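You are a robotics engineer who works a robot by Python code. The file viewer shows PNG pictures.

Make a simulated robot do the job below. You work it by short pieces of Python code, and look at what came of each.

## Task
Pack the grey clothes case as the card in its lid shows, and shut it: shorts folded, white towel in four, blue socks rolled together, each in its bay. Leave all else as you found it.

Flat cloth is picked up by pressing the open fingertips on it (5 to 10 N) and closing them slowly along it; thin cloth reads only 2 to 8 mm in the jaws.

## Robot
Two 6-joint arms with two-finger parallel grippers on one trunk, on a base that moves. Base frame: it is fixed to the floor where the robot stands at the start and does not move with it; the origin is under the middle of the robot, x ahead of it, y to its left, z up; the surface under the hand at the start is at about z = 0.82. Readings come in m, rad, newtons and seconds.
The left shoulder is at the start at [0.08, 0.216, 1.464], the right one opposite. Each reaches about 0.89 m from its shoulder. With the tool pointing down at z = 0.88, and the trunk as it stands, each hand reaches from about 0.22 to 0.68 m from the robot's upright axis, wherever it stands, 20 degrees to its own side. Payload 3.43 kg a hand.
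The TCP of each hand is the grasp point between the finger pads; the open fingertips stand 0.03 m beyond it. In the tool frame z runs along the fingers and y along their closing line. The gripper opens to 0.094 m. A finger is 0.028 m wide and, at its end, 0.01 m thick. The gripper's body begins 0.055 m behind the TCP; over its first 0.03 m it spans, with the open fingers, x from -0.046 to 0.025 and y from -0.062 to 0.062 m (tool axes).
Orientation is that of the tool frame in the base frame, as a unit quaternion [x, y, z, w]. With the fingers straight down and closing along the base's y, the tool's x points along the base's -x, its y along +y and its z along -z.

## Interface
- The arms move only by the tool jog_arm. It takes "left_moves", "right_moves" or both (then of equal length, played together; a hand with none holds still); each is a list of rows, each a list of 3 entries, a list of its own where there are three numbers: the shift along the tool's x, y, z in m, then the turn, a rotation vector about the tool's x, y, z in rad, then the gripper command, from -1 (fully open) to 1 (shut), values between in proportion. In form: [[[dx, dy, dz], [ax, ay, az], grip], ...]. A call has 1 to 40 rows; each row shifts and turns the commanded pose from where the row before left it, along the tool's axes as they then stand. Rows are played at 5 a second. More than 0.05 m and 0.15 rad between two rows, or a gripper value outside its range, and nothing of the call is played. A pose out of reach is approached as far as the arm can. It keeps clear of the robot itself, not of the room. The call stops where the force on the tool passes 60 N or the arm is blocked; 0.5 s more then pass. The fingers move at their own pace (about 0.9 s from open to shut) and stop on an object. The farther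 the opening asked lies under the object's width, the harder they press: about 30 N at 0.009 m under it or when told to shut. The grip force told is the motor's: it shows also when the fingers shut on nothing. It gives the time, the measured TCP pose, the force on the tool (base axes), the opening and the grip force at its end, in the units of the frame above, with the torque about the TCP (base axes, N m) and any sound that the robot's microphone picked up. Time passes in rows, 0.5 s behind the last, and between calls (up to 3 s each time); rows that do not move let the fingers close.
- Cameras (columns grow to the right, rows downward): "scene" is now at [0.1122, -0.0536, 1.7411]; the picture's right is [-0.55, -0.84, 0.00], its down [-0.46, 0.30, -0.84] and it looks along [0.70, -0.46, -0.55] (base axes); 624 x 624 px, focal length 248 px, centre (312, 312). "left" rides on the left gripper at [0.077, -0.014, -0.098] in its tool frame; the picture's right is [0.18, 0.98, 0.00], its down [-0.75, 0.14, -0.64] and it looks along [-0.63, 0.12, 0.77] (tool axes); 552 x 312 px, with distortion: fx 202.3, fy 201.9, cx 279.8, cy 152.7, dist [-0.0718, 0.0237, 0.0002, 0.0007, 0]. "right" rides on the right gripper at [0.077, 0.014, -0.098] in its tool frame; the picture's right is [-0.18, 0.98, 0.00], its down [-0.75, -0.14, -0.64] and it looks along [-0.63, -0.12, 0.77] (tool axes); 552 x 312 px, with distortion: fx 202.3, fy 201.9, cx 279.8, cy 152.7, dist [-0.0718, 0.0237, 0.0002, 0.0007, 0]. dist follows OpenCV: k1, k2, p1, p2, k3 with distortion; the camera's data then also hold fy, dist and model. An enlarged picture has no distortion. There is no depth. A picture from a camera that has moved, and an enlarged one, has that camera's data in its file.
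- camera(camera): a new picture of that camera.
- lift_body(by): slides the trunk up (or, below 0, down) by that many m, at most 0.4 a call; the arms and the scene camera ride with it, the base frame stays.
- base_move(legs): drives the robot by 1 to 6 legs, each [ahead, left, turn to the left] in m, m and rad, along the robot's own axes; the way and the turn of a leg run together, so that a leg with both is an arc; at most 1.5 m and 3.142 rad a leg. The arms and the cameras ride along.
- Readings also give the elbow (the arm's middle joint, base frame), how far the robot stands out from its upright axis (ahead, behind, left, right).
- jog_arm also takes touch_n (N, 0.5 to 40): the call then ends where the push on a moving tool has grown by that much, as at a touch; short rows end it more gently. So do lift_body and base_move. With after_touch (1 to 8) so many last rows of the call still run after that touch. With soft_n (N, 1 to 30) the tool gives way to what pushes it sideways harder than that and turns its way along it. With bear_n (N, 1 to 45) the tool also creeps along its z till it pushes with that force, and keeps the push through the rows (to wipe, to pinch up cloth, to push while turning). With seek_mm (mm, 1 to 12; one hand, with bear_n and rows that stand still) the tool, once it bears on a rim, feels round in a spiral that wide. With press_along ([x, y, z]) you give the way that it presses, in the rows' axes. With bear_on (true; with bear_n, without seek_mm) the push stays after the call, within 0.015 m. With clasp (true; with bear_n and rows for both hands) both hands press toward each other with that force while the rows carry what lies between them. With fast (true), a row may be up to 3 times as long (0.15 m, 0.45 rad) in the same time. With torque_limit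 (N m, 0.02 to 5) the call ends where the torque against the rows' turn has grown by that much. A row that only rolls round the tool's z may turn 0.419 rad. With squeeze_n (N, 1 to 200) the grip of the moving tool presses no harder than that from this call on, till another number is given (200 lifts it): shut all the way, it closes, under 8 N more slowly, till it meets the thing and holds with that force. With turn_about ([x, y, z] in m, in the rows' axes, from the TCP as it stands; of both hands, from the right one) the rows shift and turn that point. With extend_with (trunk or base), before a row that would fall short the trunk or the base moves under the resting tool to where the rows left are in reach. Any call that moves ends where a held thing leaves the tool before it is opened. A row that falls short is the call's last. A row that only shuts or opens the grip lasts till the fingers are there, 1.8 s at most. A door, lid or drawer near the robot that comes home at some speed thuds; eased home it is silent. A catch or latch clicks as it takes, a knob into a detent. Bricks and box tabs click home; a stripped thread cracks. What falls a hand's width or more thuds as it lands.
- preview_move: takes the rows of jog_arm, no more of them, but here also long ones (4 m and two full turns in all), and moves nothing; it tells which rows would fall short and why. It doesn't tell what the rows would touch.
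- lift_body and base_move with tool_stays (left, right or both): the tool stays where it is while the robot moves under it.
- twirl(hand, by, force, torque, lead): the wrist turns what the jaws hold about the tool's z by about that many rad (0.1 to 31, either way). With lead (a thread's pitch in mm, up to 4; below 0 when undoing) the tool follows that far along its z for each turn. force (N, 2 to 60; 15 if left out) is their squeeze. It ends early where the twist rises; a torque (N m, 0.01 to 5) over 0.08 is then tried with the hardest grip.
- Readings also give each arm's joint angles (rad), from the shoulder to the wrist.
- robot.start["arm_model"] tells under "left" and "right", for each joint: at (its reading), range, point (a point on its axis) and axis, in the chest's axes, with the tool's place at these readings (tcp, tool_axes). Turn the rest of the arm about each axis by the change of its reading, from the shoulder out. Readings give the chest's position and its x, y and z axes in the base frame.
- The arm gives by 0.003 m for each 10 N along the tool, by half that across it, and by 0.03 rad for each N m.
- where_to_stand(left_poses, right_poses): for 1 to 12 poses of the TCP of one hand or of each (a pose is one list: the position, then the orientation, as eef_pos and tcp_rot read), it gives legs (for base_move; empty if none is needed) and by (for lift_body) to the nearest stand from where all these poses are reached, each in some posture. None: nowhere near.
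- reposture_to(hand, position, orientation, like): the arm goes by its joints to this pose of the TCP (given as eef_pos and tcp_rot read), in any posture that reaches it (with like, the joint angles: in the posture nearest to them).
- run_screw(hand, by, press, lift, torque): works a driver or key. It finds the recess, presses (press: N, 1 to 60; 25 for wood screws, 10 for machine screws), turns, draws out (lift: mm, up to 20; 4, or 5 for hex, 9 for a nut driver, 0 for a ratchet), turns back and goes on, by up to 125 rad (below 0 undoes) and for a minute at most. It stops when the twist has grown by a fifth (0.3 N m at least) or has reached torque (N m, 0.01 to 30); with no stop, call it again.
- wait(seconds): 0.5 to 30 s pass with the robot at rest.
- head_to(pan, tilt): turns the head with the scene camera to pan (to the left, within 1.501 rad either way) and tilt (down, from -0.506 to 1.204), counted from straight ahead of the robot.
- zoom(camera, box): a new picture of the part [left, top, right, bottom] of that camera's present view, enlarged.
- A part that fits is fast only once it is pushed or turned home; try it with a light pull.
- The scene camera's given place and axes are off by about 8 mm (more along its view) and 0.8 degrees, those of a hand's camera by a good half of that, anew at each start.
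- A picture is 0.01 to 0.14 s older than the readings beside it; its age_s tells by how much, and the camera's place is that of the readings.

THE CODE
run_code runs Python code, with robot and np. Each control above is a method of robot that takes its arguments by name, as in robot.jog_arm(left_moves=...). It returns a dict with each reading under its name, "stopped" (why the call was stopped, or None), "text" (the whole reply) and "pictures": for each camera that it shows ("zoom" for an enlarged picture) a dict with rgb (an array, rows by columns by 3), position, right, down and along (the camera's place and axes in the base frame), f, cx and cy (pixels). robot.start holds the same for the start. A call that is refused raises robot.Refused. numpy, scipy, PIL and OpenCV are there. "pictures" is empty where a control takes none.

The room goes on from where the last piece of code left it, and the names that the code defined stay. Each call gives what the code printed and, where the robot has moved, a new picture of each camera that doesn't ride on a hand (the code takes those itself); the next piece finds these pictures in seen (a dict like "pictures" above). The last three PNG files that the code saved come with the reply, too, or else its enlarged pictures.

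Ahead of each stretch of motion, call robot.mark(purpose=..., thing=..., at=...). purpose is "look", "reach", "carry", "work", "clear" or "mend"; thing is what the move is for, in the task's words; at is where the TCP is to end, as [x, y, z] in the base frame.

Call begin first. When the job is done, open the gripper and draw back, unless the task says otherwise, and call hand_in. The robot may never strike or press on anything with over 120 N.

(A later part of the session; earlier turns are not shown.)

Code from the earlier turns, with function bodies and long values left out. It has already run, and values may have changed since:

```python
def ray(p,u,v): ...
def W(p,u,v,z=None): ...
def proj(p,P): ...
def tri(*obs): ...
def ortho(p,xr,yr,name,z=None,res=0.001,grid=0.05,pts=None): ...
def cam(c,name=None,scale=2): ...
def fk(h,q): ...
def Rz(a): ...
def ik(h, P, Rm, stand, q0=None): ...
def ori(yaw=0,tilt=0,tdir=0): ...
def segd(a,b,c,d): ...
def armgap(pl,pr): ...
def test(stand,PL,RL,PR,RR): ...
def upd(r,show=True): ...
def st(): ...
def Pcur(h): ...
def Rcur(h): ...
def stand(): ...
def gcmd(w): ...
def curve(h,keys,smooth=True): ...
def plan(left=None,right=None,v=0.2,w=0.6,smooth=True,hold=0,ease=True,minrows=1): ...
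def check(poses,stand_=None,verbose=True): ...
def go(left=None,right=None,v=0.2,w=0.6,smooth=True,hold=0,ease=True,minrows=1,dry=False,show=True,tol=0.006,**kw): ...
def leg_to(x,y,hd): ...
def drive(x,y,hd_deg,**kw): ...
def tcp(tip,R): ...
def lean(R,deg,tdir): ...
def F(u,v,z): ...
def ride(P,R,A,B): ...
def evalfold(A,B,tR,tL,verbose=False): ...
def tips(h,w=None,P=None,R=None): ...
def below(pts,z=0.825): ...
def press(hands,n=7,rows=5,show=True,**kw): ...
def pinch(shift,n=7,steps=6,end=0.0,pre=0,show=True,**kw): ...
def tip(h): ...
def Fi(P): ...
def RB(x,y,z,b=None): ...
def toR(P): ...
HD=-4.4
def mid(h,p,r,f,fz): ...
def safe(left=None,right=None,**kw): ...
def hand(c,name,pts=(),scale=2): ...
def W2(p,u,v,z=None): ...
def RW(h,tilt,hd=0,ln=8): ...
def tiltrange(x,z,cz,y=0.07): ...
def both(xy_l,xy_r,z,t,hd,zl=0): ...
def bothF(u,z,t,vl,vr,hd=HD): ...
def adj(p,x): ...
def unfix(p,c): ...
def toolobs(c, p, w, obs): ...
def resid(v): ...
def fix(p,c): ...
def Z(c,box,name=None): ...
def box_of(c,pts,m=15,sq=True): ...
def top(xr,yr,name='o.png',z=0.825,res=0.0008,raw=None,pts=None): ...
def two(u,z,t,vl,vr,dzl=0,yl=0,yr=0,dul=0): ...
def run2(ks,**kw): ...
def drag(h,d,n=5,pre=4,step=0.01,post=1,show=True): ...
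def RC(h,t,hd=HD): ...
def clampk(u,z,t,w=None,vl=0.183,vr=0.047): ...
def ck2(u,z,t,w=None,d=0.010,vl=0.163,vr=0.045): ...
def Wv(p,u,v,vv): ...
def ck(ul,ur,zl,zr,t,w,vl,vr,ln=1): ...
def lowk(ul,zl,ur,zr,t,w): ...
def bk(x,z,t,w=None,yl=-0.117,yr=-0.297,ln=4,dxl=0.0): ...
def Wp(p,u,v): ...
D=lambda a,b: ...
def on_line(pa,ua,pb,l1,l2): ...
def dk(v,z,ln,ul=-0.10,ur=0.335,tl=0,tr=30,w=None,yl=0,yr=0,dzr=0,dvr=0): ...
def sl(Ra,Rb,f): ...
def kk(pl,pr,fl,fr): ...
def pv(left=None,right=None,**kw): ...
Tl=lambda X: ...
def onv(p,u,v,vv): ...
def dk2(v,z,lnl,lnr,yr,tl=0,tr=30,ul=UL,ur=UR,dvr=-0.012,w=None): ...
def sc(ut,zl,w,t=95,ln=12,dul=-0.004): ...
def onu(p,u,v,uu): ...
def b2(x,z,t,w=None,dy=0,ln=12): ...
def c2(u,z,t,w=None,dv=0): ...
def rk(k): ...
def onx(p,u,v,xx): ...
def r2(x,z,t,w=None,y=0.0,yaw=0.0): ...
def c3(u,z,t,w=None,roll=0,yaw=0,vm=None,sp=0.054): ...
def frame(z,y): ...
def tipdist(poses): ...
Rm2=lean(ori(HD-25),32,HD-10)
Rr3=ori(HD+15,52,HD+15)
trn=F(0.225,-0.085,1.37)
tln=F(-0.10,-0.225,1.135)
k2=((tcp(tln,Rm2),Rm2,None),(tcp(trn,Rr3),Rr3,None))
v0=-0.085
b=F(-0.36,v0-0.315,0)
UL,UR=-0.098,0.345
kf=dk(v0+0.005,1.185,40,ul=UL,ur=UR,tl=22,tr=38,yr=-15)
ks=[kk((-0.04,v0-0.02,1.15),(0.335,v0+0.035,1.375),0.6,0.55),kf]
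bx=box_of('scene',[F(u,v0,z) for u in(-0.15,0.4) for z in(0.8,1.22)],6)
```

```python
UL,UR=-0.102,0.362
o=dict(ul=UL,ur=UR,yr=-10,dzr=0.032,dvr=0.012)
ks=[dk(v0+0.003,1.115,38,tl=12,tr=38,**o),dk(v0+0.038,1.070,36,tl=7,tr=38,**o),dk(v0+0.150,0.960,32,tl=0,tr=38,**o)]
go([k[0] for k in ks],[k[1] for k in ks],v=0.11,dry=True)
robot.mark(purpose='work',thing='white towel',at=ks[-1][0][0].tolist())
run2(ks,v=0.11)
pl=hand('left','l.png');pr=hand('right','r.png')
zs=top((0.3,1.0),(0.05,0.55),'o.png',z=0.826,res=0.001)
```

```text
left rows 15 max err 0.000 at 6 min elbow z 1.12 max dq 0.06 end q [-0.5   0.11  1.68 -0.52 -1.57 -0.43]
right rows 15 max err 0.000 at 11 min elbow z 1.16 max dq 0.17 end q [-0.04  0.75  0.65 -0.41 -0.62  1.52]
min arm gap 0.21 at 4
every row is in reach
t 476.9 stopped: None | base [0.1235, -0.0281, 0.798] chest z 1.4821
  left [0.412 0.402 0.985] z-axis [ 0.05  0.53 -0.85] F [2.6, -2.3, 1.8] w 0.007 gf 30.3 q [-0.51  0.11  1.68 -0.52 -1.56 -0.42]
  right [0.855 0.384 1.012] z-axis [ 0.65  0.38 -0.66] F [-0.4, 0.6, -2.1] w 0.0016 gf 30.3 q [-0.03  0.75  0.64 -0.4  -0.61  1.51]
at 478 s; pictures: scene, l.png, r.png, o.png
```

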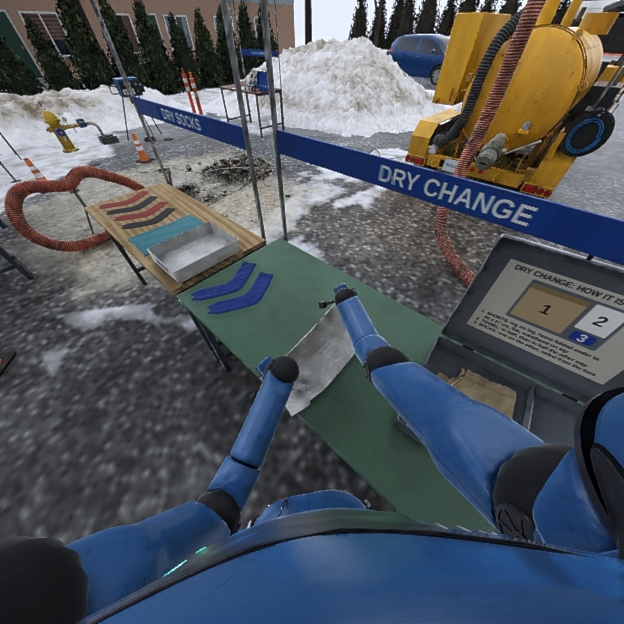

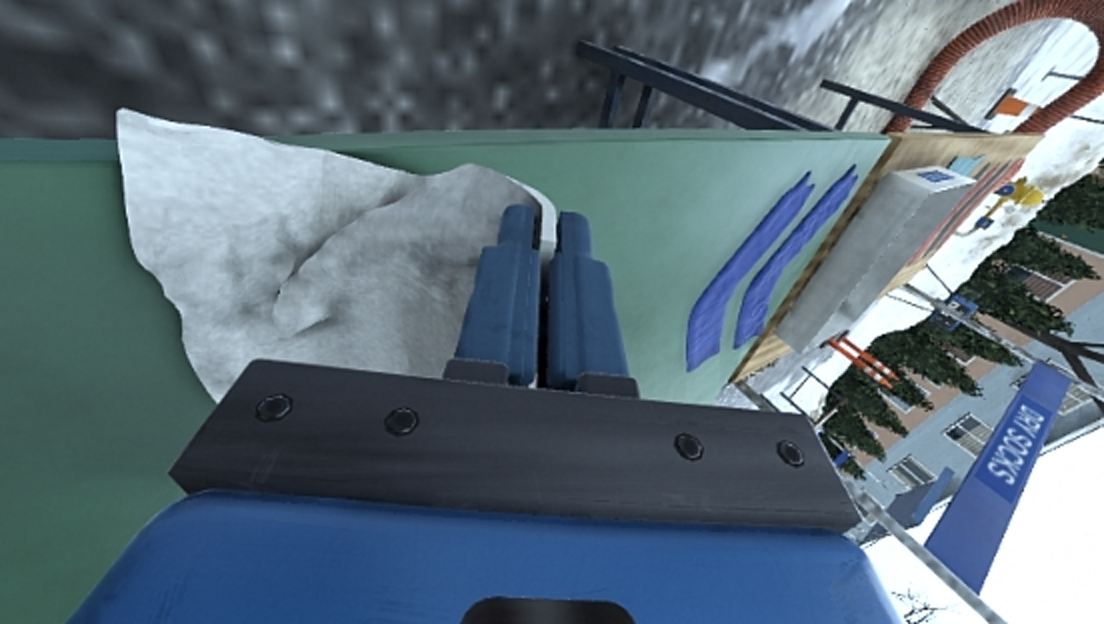

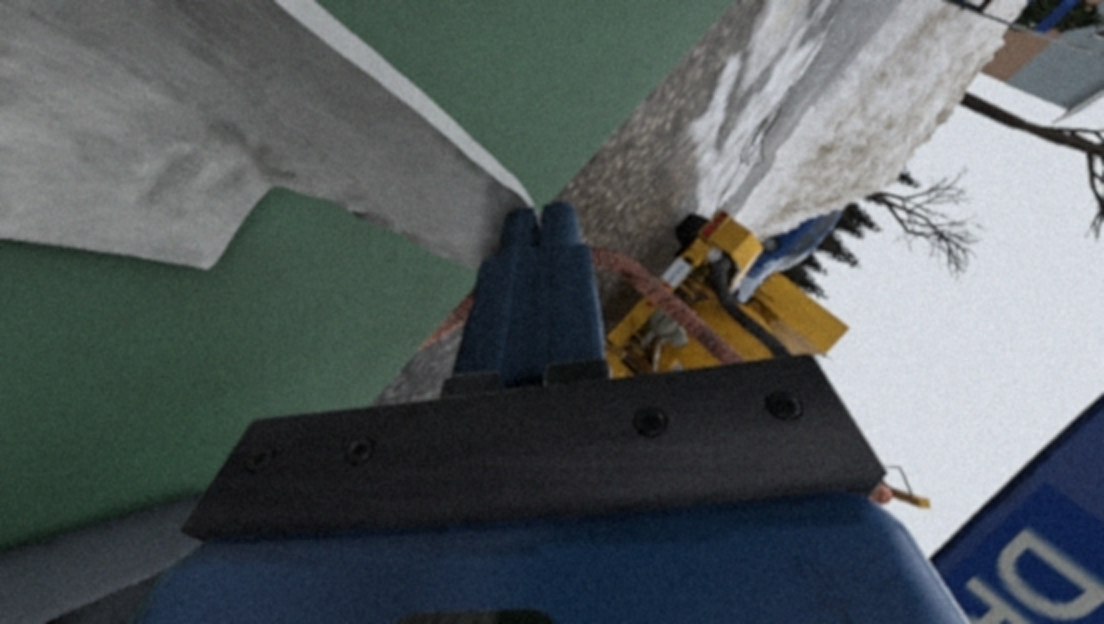

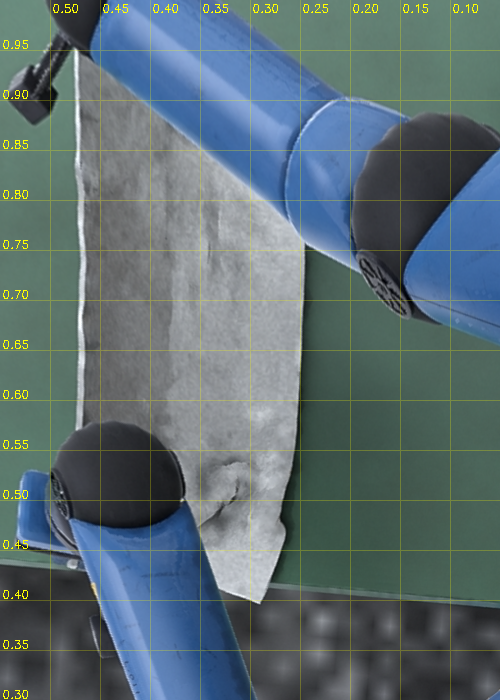

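```python
print('far corner',Fi(W2(pr,208,268,0.826)).round(3),Fi(W2(pr,2,240,0.826)).round(3),'near',Fi(W2(pl,118,110,0.822)).round(3))
UL,UR=-0.126,0.338
o=dict(ul=UL,ur=UR,yr=-10,dzr=0.030,dvr=0.012)
ks=[dk(v0+0.158,1.035,32,tl=0,tr=40,**o),dk(v0+0.190,1.025,32,tl=0,tr=42,**o),dk(v0+0.215,0.960,32,tl=0,tr=44,**o)]
go([k[0] for k in ks],[k[1] for k in ks],v=0.08,dry=True)
```

```text
far corner [ 0.389 -0.066  0.826] [ 0.317 -0.075  0.826] near [-0.102 -0.063  0.822]
left rows 13 max err 0.000 at 2 min elbow z 1.12 max dq 0.08 end q [-0.33  0.13  1.66 -0.47 -1.48 -0.58]
right rows 13 max err 0.022 at 13 min elbow z 1.22 max dq 0.22 end q [-0.15  0.95  0.22 -0.92 -0.47  2.1 ]
min arm gap 0.23 at 2
right hand would fall short: row 11, 12, 13 (row 11: the arm is stretched; short by 0.012 m and 0.0 rad; the last pose is in reach with the trunk moved by -0.2 m; with extend_with the robot looks for a place from which the rows are in reach)
at 478 s; pictures: scene
```

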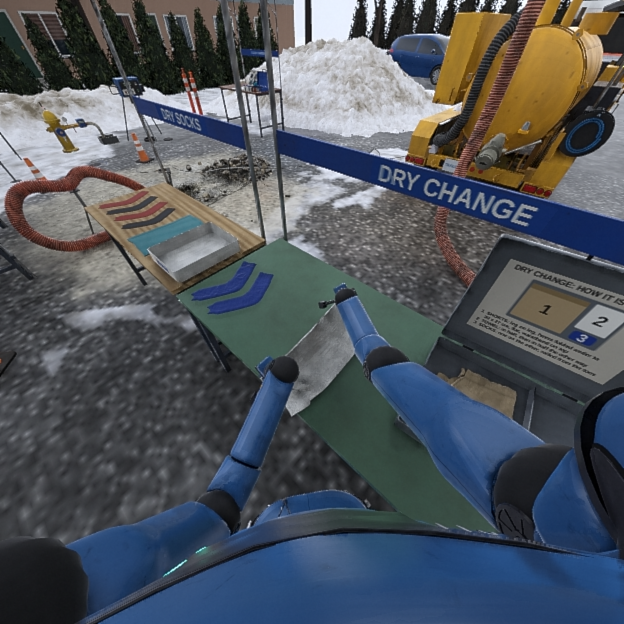

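```python
ks=[dk(v0+0.158,1.04,32,tl=0,tr=40,**o),dk(v0+0.205,1.028,32,tl=0,tr=44,**o)]
robot.mark(purpose='work',thing='white towel',at=(ks[-1][0][0]-[0,0,0.065]).tolist())
run2(ks,v=0.07,show=False)
upd(robot.lift_body(by=-0.065),True)
pl=hand('left','l.png');pr=hand('right','r.png')
zs=top((0.3,1.0),(0.05,0.55),'o.png',z=0.826,res=0.001)
```

```text
t 481.6 stopped: None | base [0.1235, -0.0281, 0.798] chest z 1.4175
  left [0.391 0.459 0.99 ] z-axis [ 0.04  0.52 -0.85] F [2.4, 0.7, 1.6] w 0.007 gf 29.7 q [-0.36  0.16  1.84 -0.48 -1.69 -0.65]
  right [0.833 0.441 1.012] z-axis [ 0.72  0.32 -0.62] F [-3.2, 1.6, -0.2] w 0.0016 gf 30.0 q [-0.15  0.85  0.62 -0.63 -0.74  1.74]
at 482 s; pictures: scene, l.png, r.png, o.png
```

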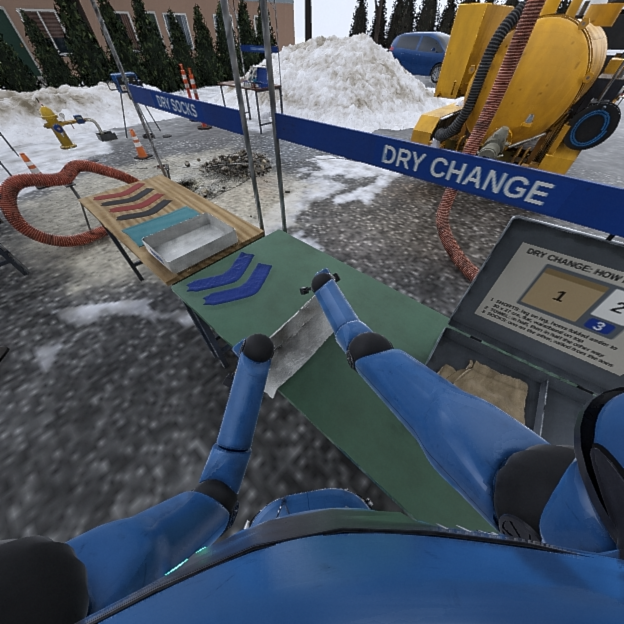

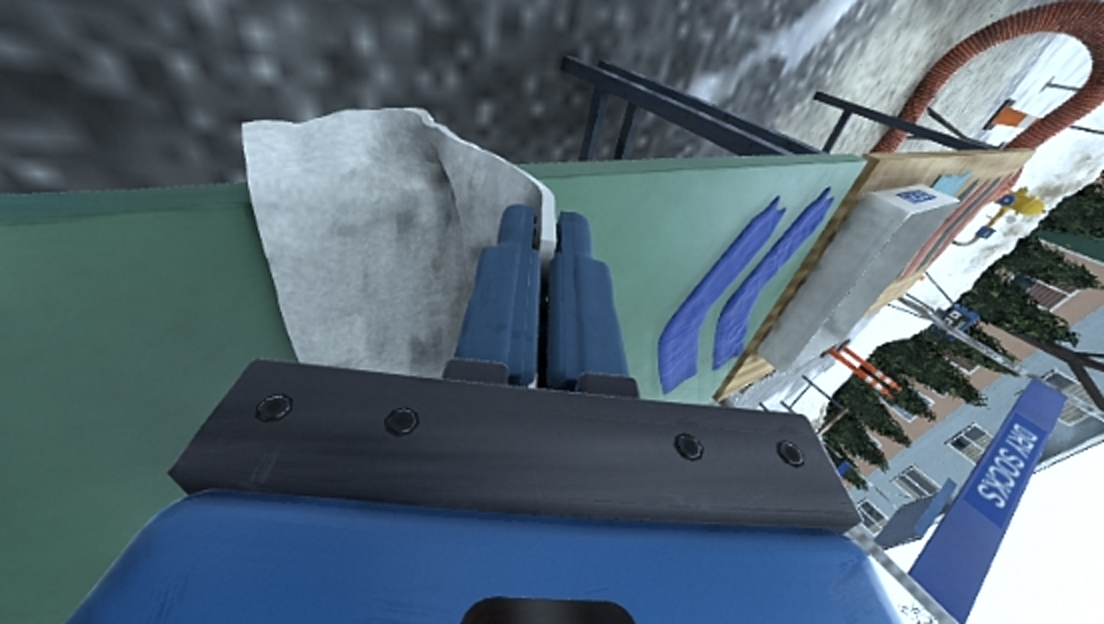

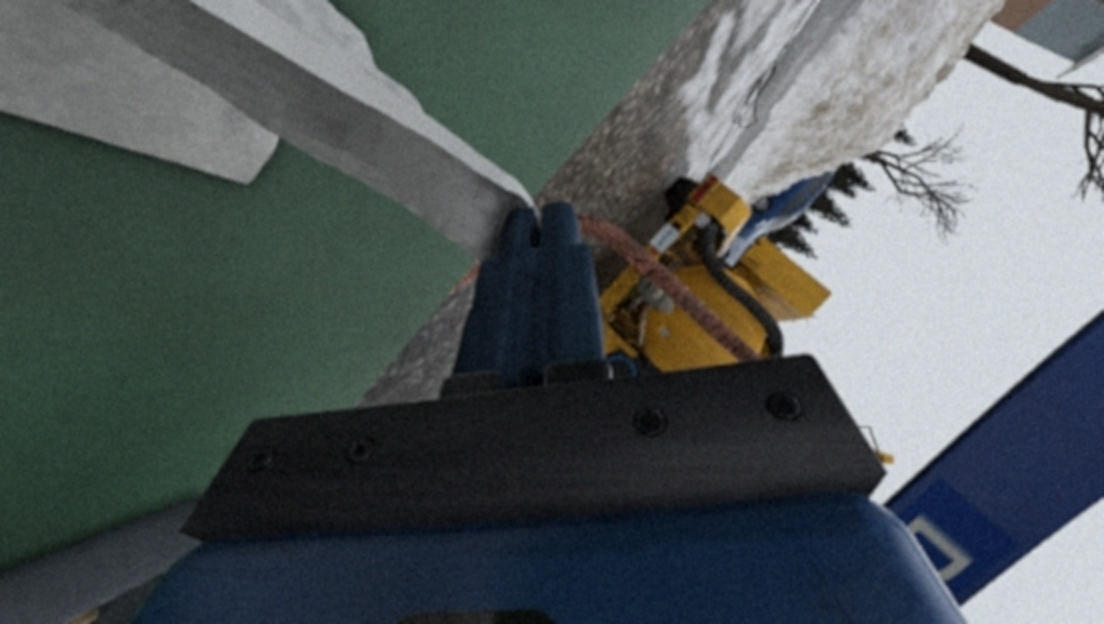

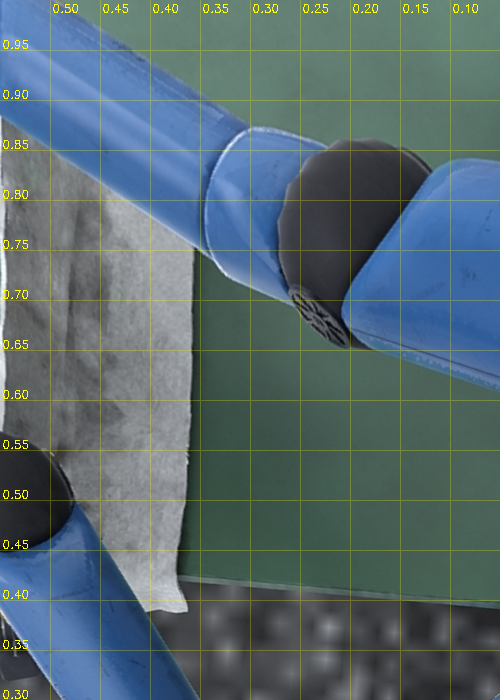

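```python
print('far corner',Fi(W2(pr,247,184,0.826)).round(3),Fi(W2(pr,2,112,0.826)).round(3),Fi(W2(pr,278,138,0.826)).round(3))
zs=Z('scene',[235,335,315,415],'zs.png')
print('edge',[Fi(W2(pl,*uv,0.826)).round(3) for uv in[(247,190),(272,275),(300,358)]])
print('side edge',[onu(pl,uv[0]/2,uv[1]/2,uu).round(3).tolist() for uv,uu in[((243,123),-0.118),((330,112),-0.12),((425,112),-0.125),((435,130),-0.125),((500,160),-0.125)]])
print('bulge far',[Fi(W2(pr,*uv,0.85)).round(3) for uv in[(335,10),(365,45),(378,68)]])
```

```text
far corner [0.364 0.041 0.826] [0.282 0.035 0.826] [0.363 0.073 0.826]
edge [array([-0.089,  0.025,  0.826]), array([-0.033,  0.024,  0.826]), array([0.043, 0.024, 0.826])]
side edge [[-0.118, 0.031, 0.81], [-0.12, 0.074, 0.799], [-0.125, 0.124, 0.816], [-0.125, 0.12, 0.846], [-0.125, 0.138, 0.89]]
bulge far [array([0.332, 0.143, 0.85 ]), array([0.352, 0.141, 0.85 ]), array([0.365, 0.137, 0.85 ])]
at 482 s; pictures: zs.png
```

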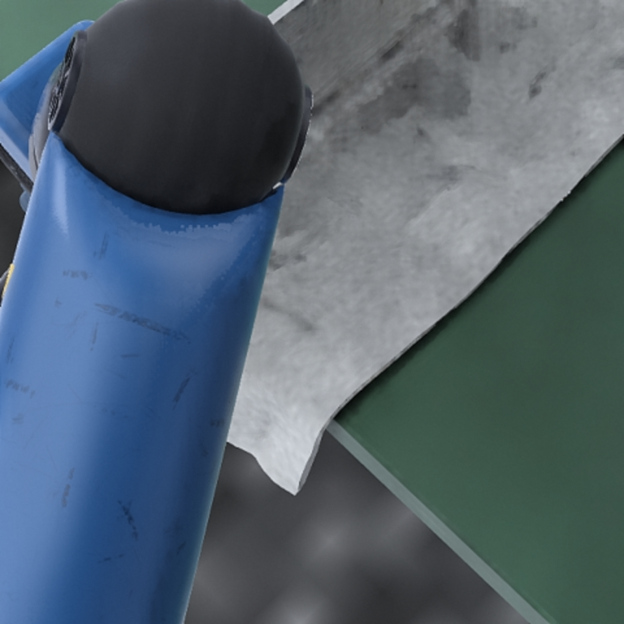

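```python
def d3(vl,zl,vr,zr,ul,ur,lnl,lnr=None,tr=44):
    a=lean(ori(HD,0,HD),lnl,HD+90);c=lean(ori(HD-10,tr,HD),lnl if lnr is None else lnr,HD+90)
    return (tcp(F(ul,vl,zl),a),a,None),(tcp(F(ur,vr,zr),c),c,None)
ks=[d3(0.163,0.942,0.180,0.972,-0.120,0.344,34,tr=46),d3(0.135,0.925,0.135,0.950,-0.112,0.353,42,34,44),d3(0.085,0.885,0.072,0.895,-0.107,0.360,48,34,40),d3(0.063,0.846,0.043,0.850,-0.106,0.361,50,30,36)]
go([k[0] for k in ks],[k[1] for k in ks],v=0.08,dry=True);print(tipdist(plan([k[0] for k in ks],[k[1] for k in ks],0.08)[1]))
```

```text
left rows 17 max err 0.000 at 0 min elbow z 1.06 max dq 0.05 end q [-0.65  0.06  1.43 -0.87 -1.35 -0.09]
right rows 17 max err 0.031 at 4 min elbow z 1.20 max dq 0.22 end q [ 0.01  0.84  0.22 -0.59 -0.33  1.7 ]
min arm gap 0.23 at 0
right hand would fall short: row 2, 3, 4 (row 2: the arm is stretched; short by 0.017 m and 0.017 rad; the last pose is in reach with the trunk moved by -0.15 m; with extend_with the robot looks for a place from which the rows are in reach)
[0.464 0.464 0.465 0.465 0.465 0.465 0.465 0.465 0.466 0.466 0.467 0.467 0.467 0.467 0.467 0.467 0.467 0.467]
at 482 s; pictures: scene
```

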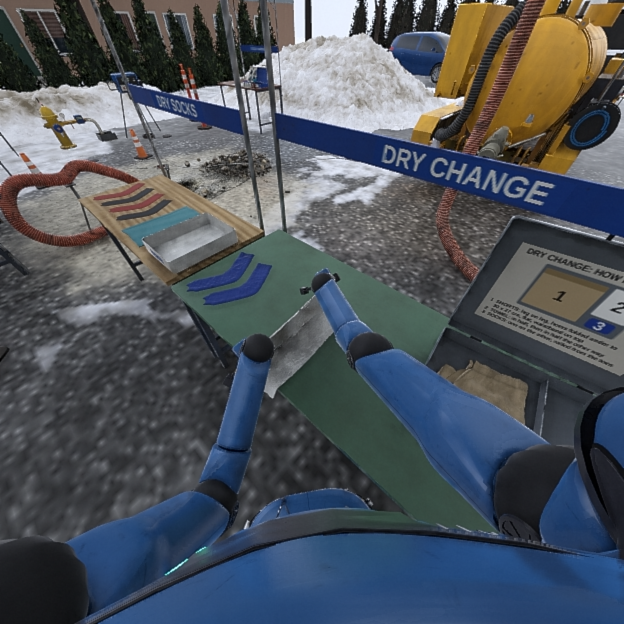

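```python
sb=stand();nb=np.array([sb[0],sb[1],0])+(F(0.008,0.047,0)-F(0,0,0))
robot.mark(purpose='work',thing='white towel',at=ks[-1][0][0].tolist())
drive(nb[0],nb[1],np.degrees(sb[2]))
upd(robot.lift_body(by=-0.022),False);print(Fi(tip('left')),Fi(tip('right')))
ks=ks[1:]
go([k[0] for k in ks],[k[1] for k in ks],v=0.08,dry=True)
```

```text
t 484.1 stopped: None | base [0.1303, 0.0204, 0.795] chest z 1.4175
  left [0.402 0.507 0.989] z-axis [ 0.04  0.52 -0.85] F [2.3, -0.3, 2.9] w 0.007 gf 29.7 q [-0.36  0.16  1.84 -0.48 -1.69 -0.65]
  right [0.845 0.49  1.01 ] z-axis [ 0.72  0.32 -0.62] F [-3.2, 2.0, 0.3] w 0.0016 gf 29.9 q [-0.15  0.86  0.61 -0.63 -0.74  1.74]
[-0.118  0.167  0.943] [0.344 0.18  0.971]
left rows 14 max err 0.000 at 4 min elbow z 1.03 max dq 0.06 end q [-0.77  0.02  1.55 -0.87 -1.49 -0.06]
right rows 14 max err 0.000 at 4 min elbow z 1.10 max dq 0.09 end q [ 0.06  0.52  0.89 -0.25 -0.65  1.3 ]
min arm gap 0.21 at 10
every row is in reach
at 485 s; pictures: scene
```

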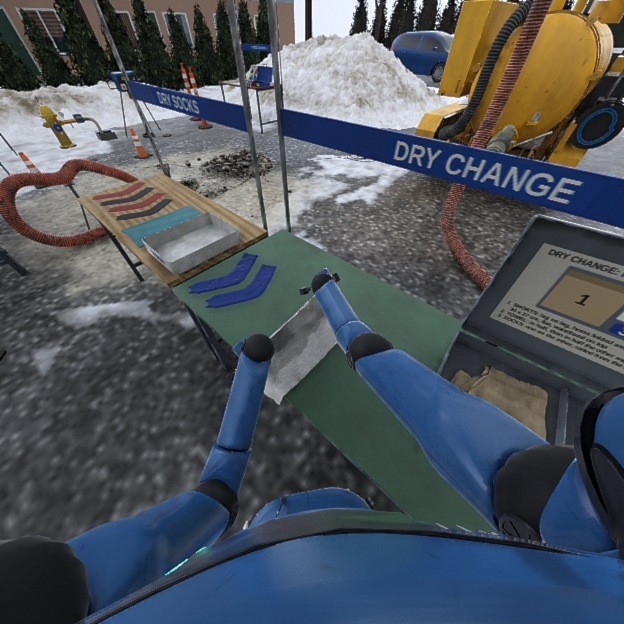

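```python
pl=hand('left','l.png');pr=hand('right','r.png')
zs=top((0.3,1.0),(0.2,0.65),'o.png',z=0.826,res=0.001)
```

```text
at 485 s; pictures: l.png, r.png, o.png
```

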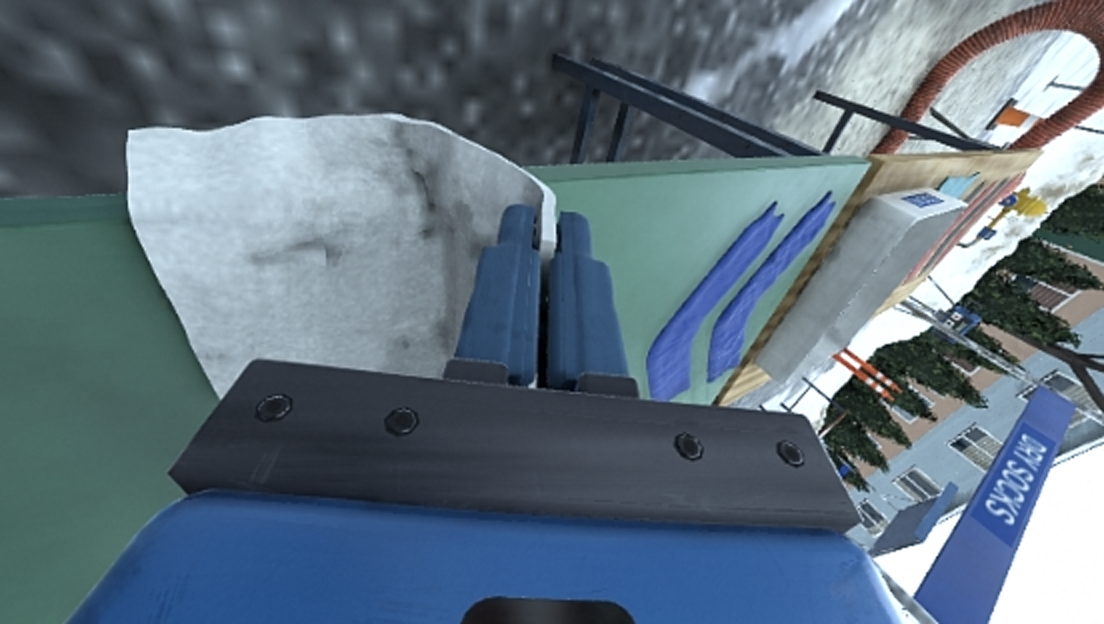

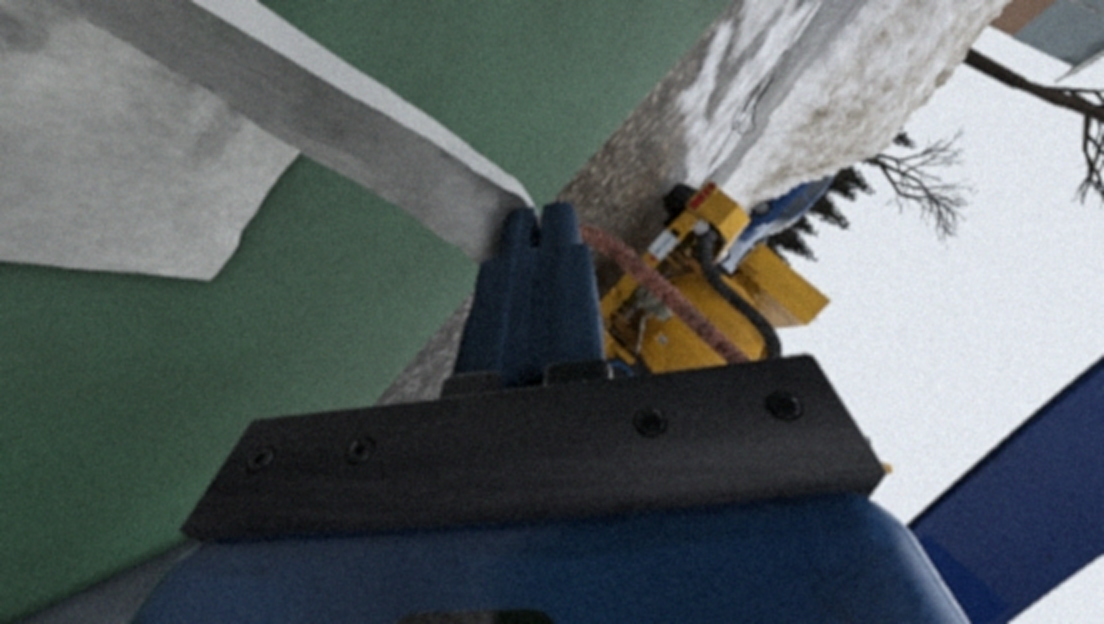

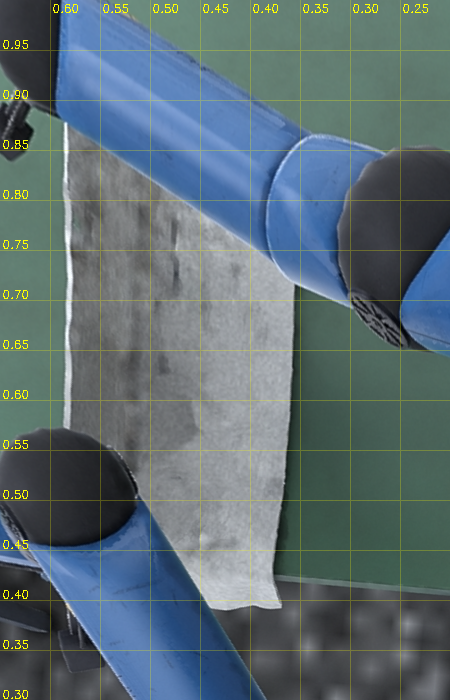

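```python
Dc=Fi(W2(pr,210,280,0.826));print('far corner',Dc.round(3),'edge',[Fi(W2(pl,*uv,0.826)).round(3) for uv in[(128,205),(175,305),(217,397)]])
vn=Fi(W2(pl,128,205,0.826))[1]
ks=[d3(0.135,0.925,0.135,0.950,-0.112,0.353,42,34,44),d3(0.087,0.885,0.072,0.895,-0.107,0.359,48,34,40),d3(vn+0.034,0.846,Dc[1]+0.002,0.850,-0.106,min(Dc[0]-0.003,0.362),50,30,36)]
robot.mark(purpose='work',thing='white towel',at=ks[-1][0][0].tolist())
run2(ks,v=0.08)
pl=hand('left','l.png');pr=hand('right','r.png')
zs=top((0.3,1.0),(0.2,0.65),'o.png',z=0.832,res=0.001)
```

```text
far corner [0.368 0.036 0.826] edge [array([-0.089,  0.031,  0.826]), array([-0.032,  0.027,  0.826]), array([0.044, 0.022, 0.826])]
t 488.5 stopped: None | base [0.1302, 0.02, 0.795] chest z 1.3959
  left [0.406 0.395 0.865] z-axis [ 0.06  0.77 -0.64] F [4.9, -0.8, 0.6] w 0.007 gf 29.9 q [-0.77  0.02  1.55 -0.88 -1.49 -0.06]
  right [0.852 0.344 0.871] z-axis [ 0.62  0.36 -0.7 ] F [-5.4, 5.0, 1.7] w 0.0016 gf 30.4 q [ 0.07  0.5   0.93 -0.24 -0.65  1.28]
at 489 s; pictures: scene, l.png, r.png, o.png
```

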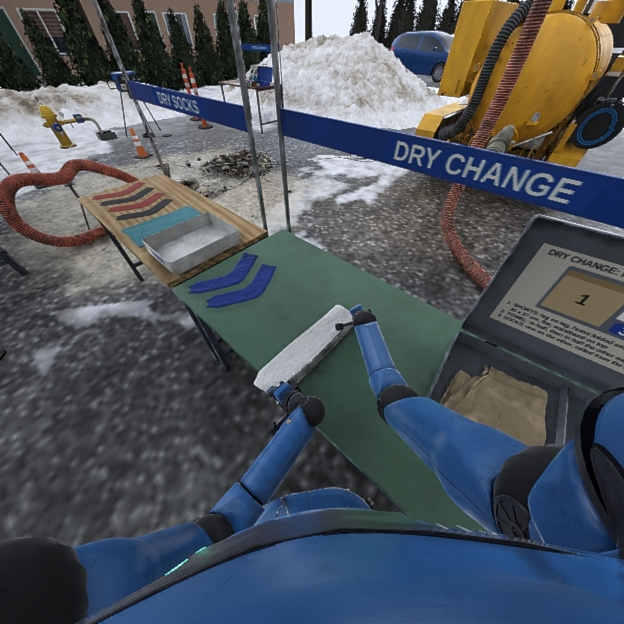

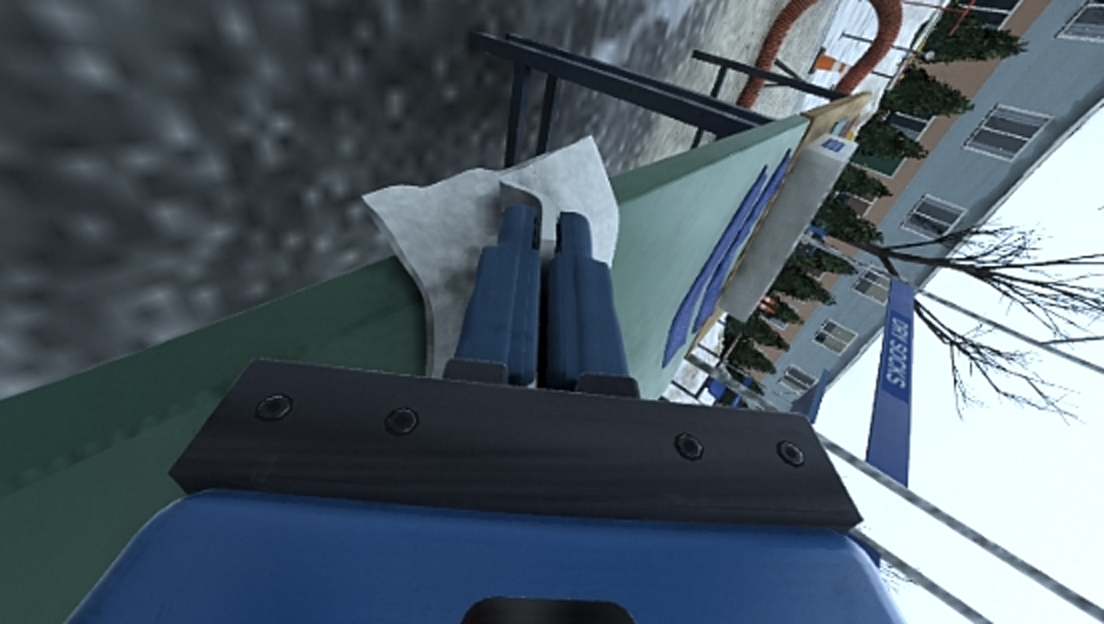

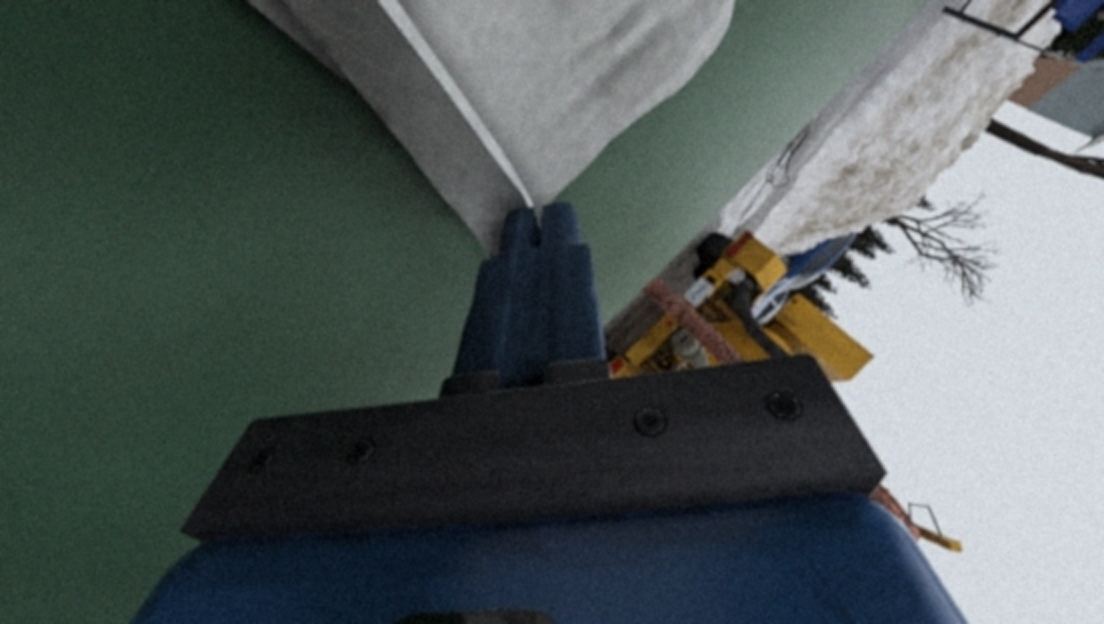

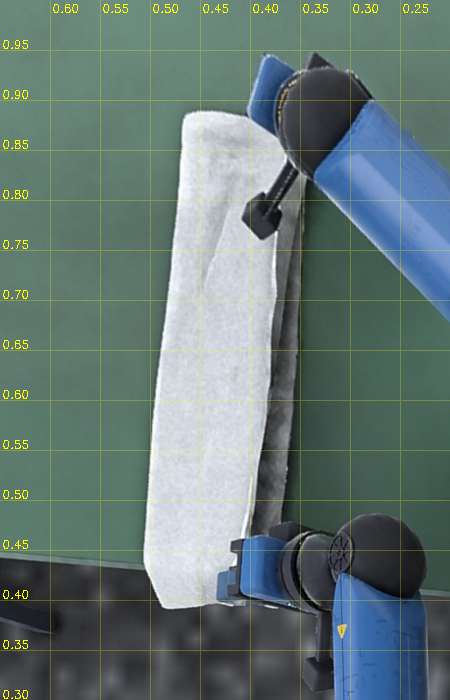

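```python
zs=Z('scene',[305,295,365,345],'zs.png');zr=Z('right',[230,0,400,125],'zr.png')
for uu in(0.362,0.372):
    P_=np.array([onu(pr,u/2,v/2,uu) for u,v in[(540,208),(575,180),(610,145),(655,110),(690,82),(722,40),(733,5)]]);print(P_[:,1:].round(3).tolist())
print(Fi(tip('right')),Fi(pr['position']))
```

```text
[[0.044, 0.839], [0.059, 0.841], [0.077, 0.841], [0.097, 0.844], [0.112, 0.846], [0.132, 0.843], [0.145, 0.836]]
[[0.044, 0.833], [0.061, 0.835], [0.081, 0.835], [0.102, 0.838], [0.118, 0.841], [0.139, 0.837], [0.154, 0.83]]
[0.361 0.037 0.85 ] [0.234 0.033 0.916]
at 489 s; pictures: zs.png, zr.png
```

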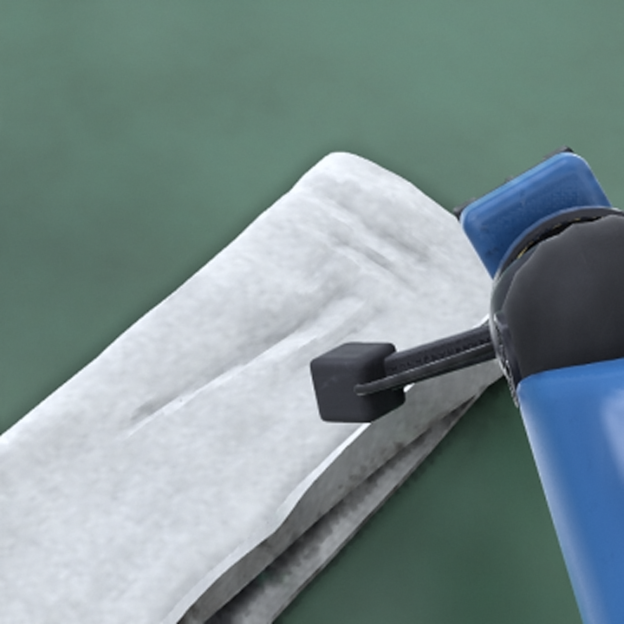

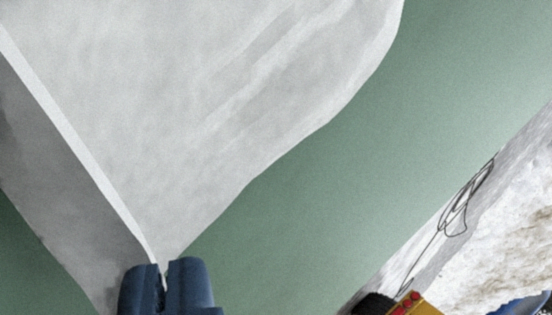

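```python
ks=[d3(0.105,0.935,0.105,0.965,-0.108,0.354,42,34,44),d3(0.165,0.955,0.172,0.985,-0.110,0.352,34,34,46),d3(0.190,0.928,0.197,0.958,-0.111,0.350,32,36,46),
    d3(0.160,0.938,0.160,0.968,-0.110,0.352,38,34,46),d3(0.112,0.922,0.105,0.945,-0.108,0.355,44,34,44),d3(0.078,0.885,0.058,0.898,-0.106,0.358,48,34,40),d3(0.063,0.845,0.036,0.846,-0.104,0.360,52,30,36)]
go([k[0] for k in ks],[k[1] for k in ks],v=0.09,dry=True)
```

```text
left rows 29 max err 0.000 at 2 min elbow z 1.03 max dq 0.06 end q [-0.79  0.03  1.52 -0.91 -1.49 -0.03]
right rows 29 max err 0.055 at 24 min elbow z 1.09 max dq 0.25 end q [ 0.05  0.92  0.03 -0.73 -0.28  1.82]
min arm gap 0.20 at 5
right hand would fall short: row 15 (row 15: the arm is stretched; short by 0.008 m and 0.017 rad; another posture of the arm reaches the last pose; with extend_with the robot looks for a place from which the rows are in reach)
at 489 s; pictures: scene
```

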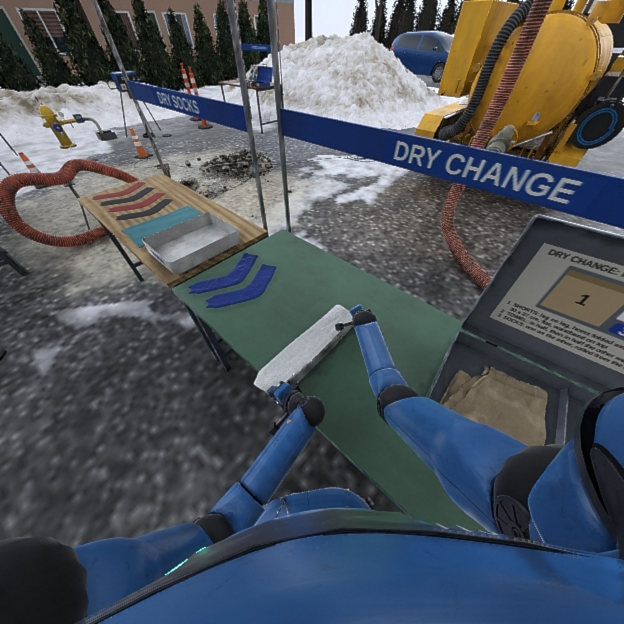

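```python
ks=[d3(0.105,0.935,0.105,0.965,-0.108,0.354,42,40,40),d3(0.165,0.955,0.172,0.985,-0.110,0.352,34,48,38),d3(0.190,0.928,0.195,0.960,-0.112,0.348,32,52,36),
    d3(0.160,0.938,0.160,0.968,-0.110,0.352,38,48,38),d3(0.112,0.922,0.105,0.945,-0.108,0.355,44,42,38),d3(0.078,0.885,0.058,0.898,-0.106,0.358,48,36,38),d3(0.063,0.845,0.036,0.846,-0.104,0.360,52,30,36)]
go([k[0] for k in ks],[k[1] for k in ks],v=0.09,dry=True)
robot.mark(purpose='mend',thing='white towel',at=ks[-1][0][0].tolist())
run2(ks,v=0.09)
pl=hand('left','l.png');pr=hand('right','r.png')
zs=top((0.3,1.0),(0.2,0.65),'o.png',z=0.832,res=0.001)
```

```text
left rows 28 max err 0.000 at 2 min elbow z 1.03 max dq 0.06 end q [-0.79  0.03  1.52 -0.91 -1.49 -0.03]
right rows 28 max err 0.000 at 26 min elbow z 1.09 max dq 0.15 end q [ 0.07  0.5   0.91 -0.24 -0.64  1.29]
min arm gap 0.21 at 4
every row is in reach
t 494.7 stopped: None | base [0.1302, 0.02, 0.795] chest z 1.3959
  left [0.407 0.392 0.863] z-axis [ 0.06  0.78 -0.62] F [2.6, -0.8, 2.0] w 0.007 gf 30.1 q [-0.78  0.02  1.53 -0.9  -1.49 -0.04]
  right [0.853 0.343 0.867] z-axis [ 0.62  0.35 -0.7 ] F [-1.8, 2.6, 0.2] w 0.0016 gf 29.9 q [ 0.07  0.5   0.91 -0.24 -0.65  1.29]
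at 495 s; pictures: scene, l.png, r.png, o.png
```

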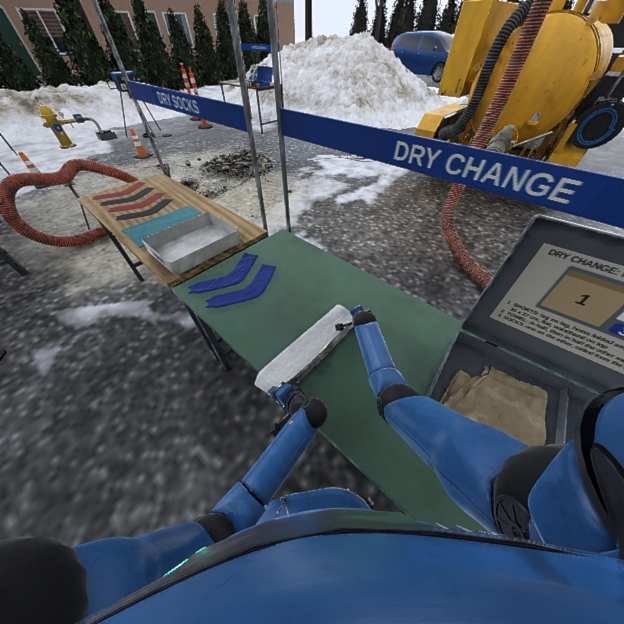

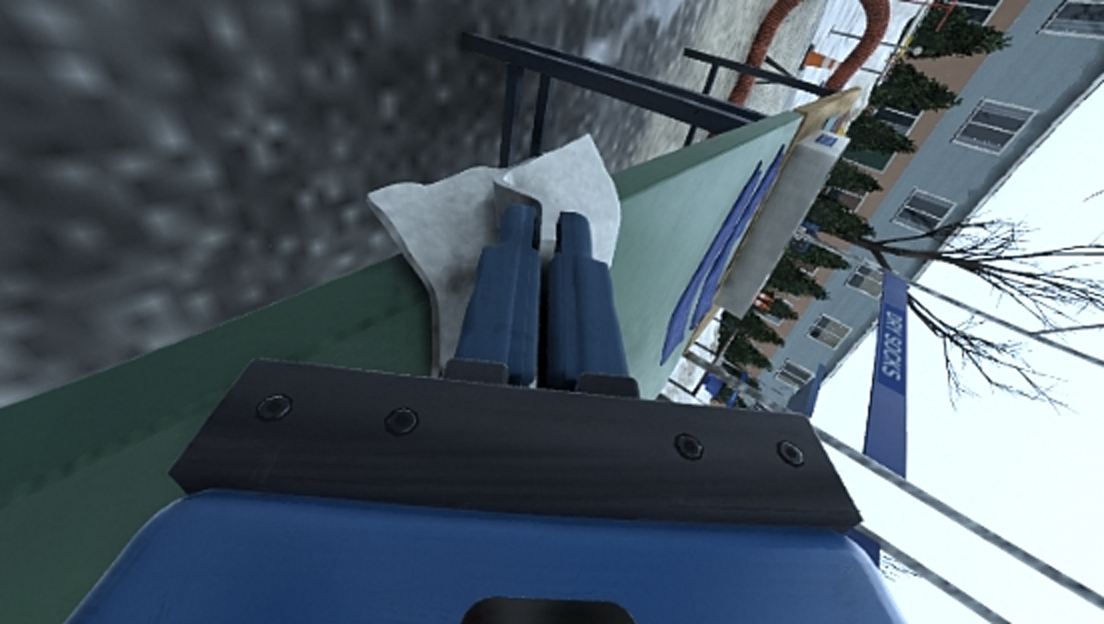

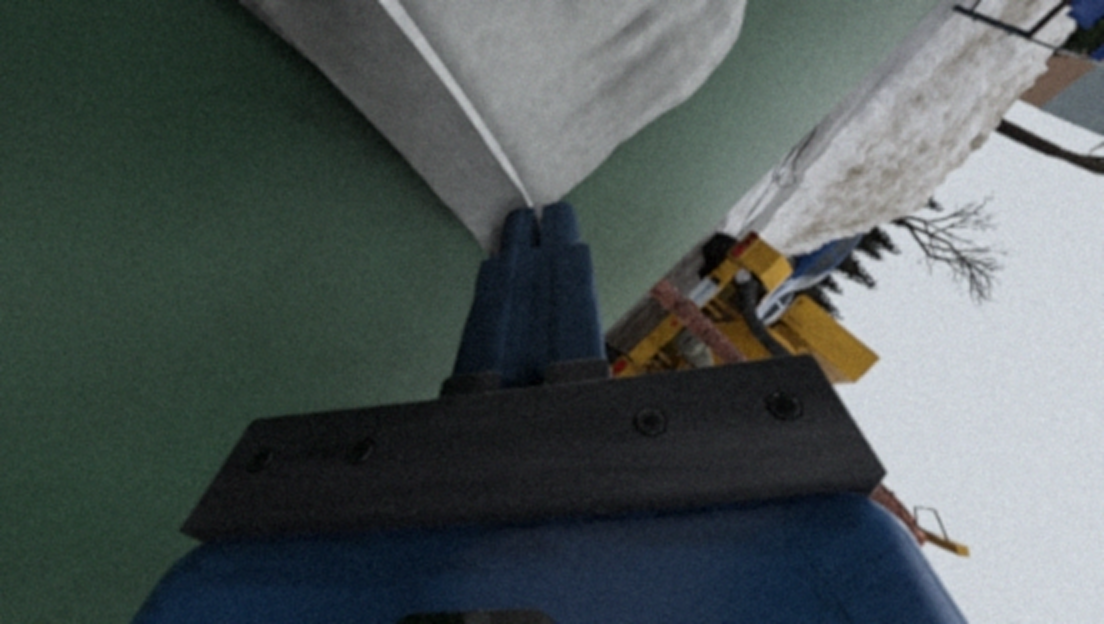

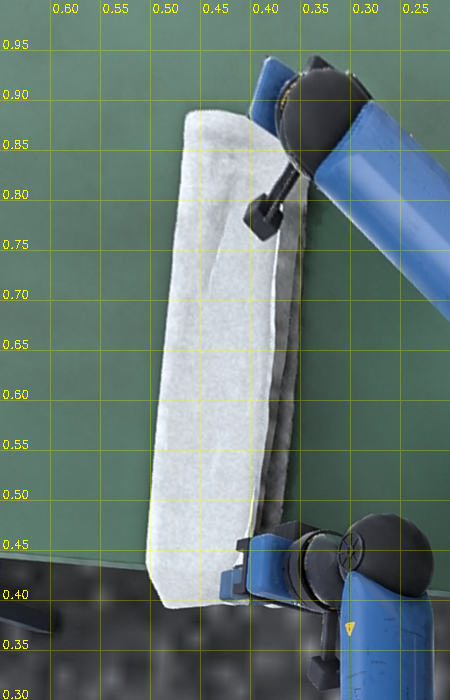

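```python
zs=Z('scene',[285,315,345,375],'zs.png');zr=Z('right',[110,0,300,140],'zr.png')
for uv in[(490,255),(410,160),(320,72),(243,2)]:
    print(uv,[Fi(W2(pr,*uv,z)).round(3).tolist() for z in(0.826,0.84)])
for uv in[(530,200),(460,95),(385,2)]:
    print('white',uv,[Fi(W2(pr,*uv,z)).round(3).tolist() for z in(0.85,0.86,0.87)])
```

```text
(490, 255) [[0.375, 0.015, 0.826], [0.353, 0.018, 0.84]]
(410, 160) [[0.314, 0.024, 0.826], [0.301, 0.025, 0.84]]
(320, 72) [[0.283, 0.026, 0.826], [0.276, 0.027, 0.84]]
(243, 2) [[0.268, 0.026, 0.826], [0.263, 0.027, 0.84]]
white (530, 200) [[0.331, 0.039, 0.85], [0.316, 0.038, 0.86], [0.301, 0.037, 0.87]]
white (460, 95) [[0.29, 0.042, 0.85], [0.281, 0.04, 0.86], [0.273, 0.039, 0.87]]
white (385, 2) [[0.27, 0.041, 0.85], [0.264, 0.04, 0.86], [0.259, 0.038, 0.87]]
at 495 s; pictures: zs.png, zr.png
```

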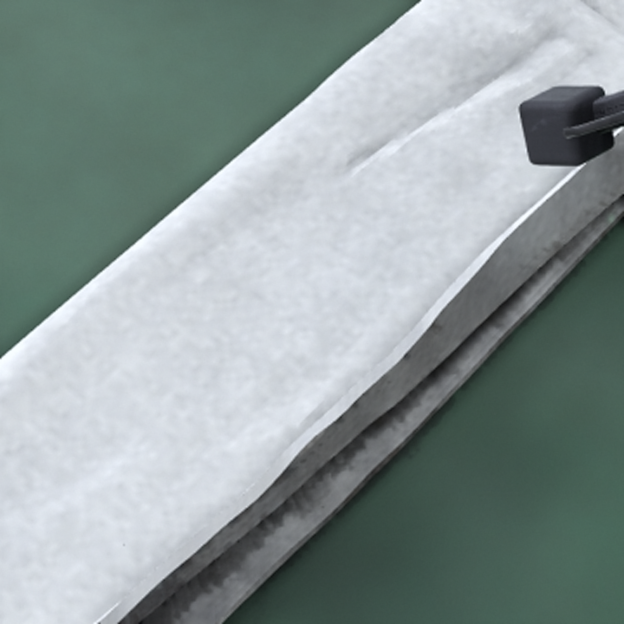

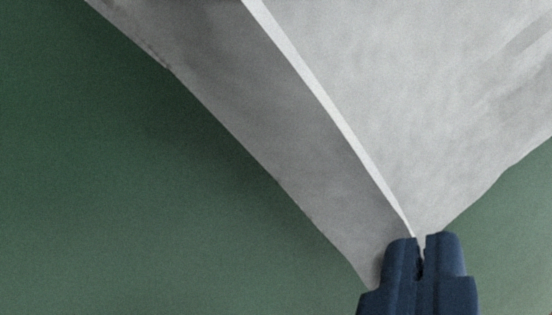

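```python
ks=[d3(0.105,0.935,0.105,0.965,-0.108,0.354,42,40,40),d3(0.165,0.955,0.172,0.985,-0.110,0.352,34,48,38),d3(0.192,0.922,0.197,0.950,-0.112,0.348,32,52,36),
    d3(0.165,0.920,0.165,0.940,-0.110,0.352,38,48,38),d3(0.122,0.885,0.115,0.895,-0.107,0.357,47,38,38),d3(0.097,0.845,0.085,0.846,-0.104,0.360,52,32,38)]
go([k[0] for k in ks],[k[1] for k in ks],v=0.09,dry=True)
robot.mark(purpose='mend',thing='white towel',at=ks[-1][0][0].tolist())
run2(ks,v=0.09)
pl=hand('left','l.png');pr=hand('right','r.png')
zs=top((0.3,1.0),(0.2,0.65),'o.png',z=0.832,res=0.001)
```

```text
left rows 25 max err 0.000 at 24 min elbow z 1.03 max dq 0.07 end q [-0.69  0.04  1.5  -0.9  -1.41 -0.09]
right rows 25 max err 0.000 at 13 min elbow z 1.09 max dq 0.17 end q [-0.    0.67  0.59 -0.45 -0.48  1.56]
min arm gap 0.20 at 3
every row is in reach
t 500.3 stopped: None | base [0.1301, 0.02, 0.795] chest z 1.3959
  left [0.41  0.426 0.864] z-axis [ 0.06  0.79 -0.61] F [2.2, -0.9, 2.5] w 0.007 gf 29.7 q [-0.7   0.04  1.51 -0.91 -1.42 -0.08]
  right [0.854 0.391 0.866] z-axis [ 0.64  0.38 -0.67] F [-2.6, 3.1, 2.5] w 0.0016 gf 30.5 q [ 0.    0.66  0.61 -0.43 -0.48  1.54]
at 500 s; pictures: scene, l.png, r.png, o.png
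```

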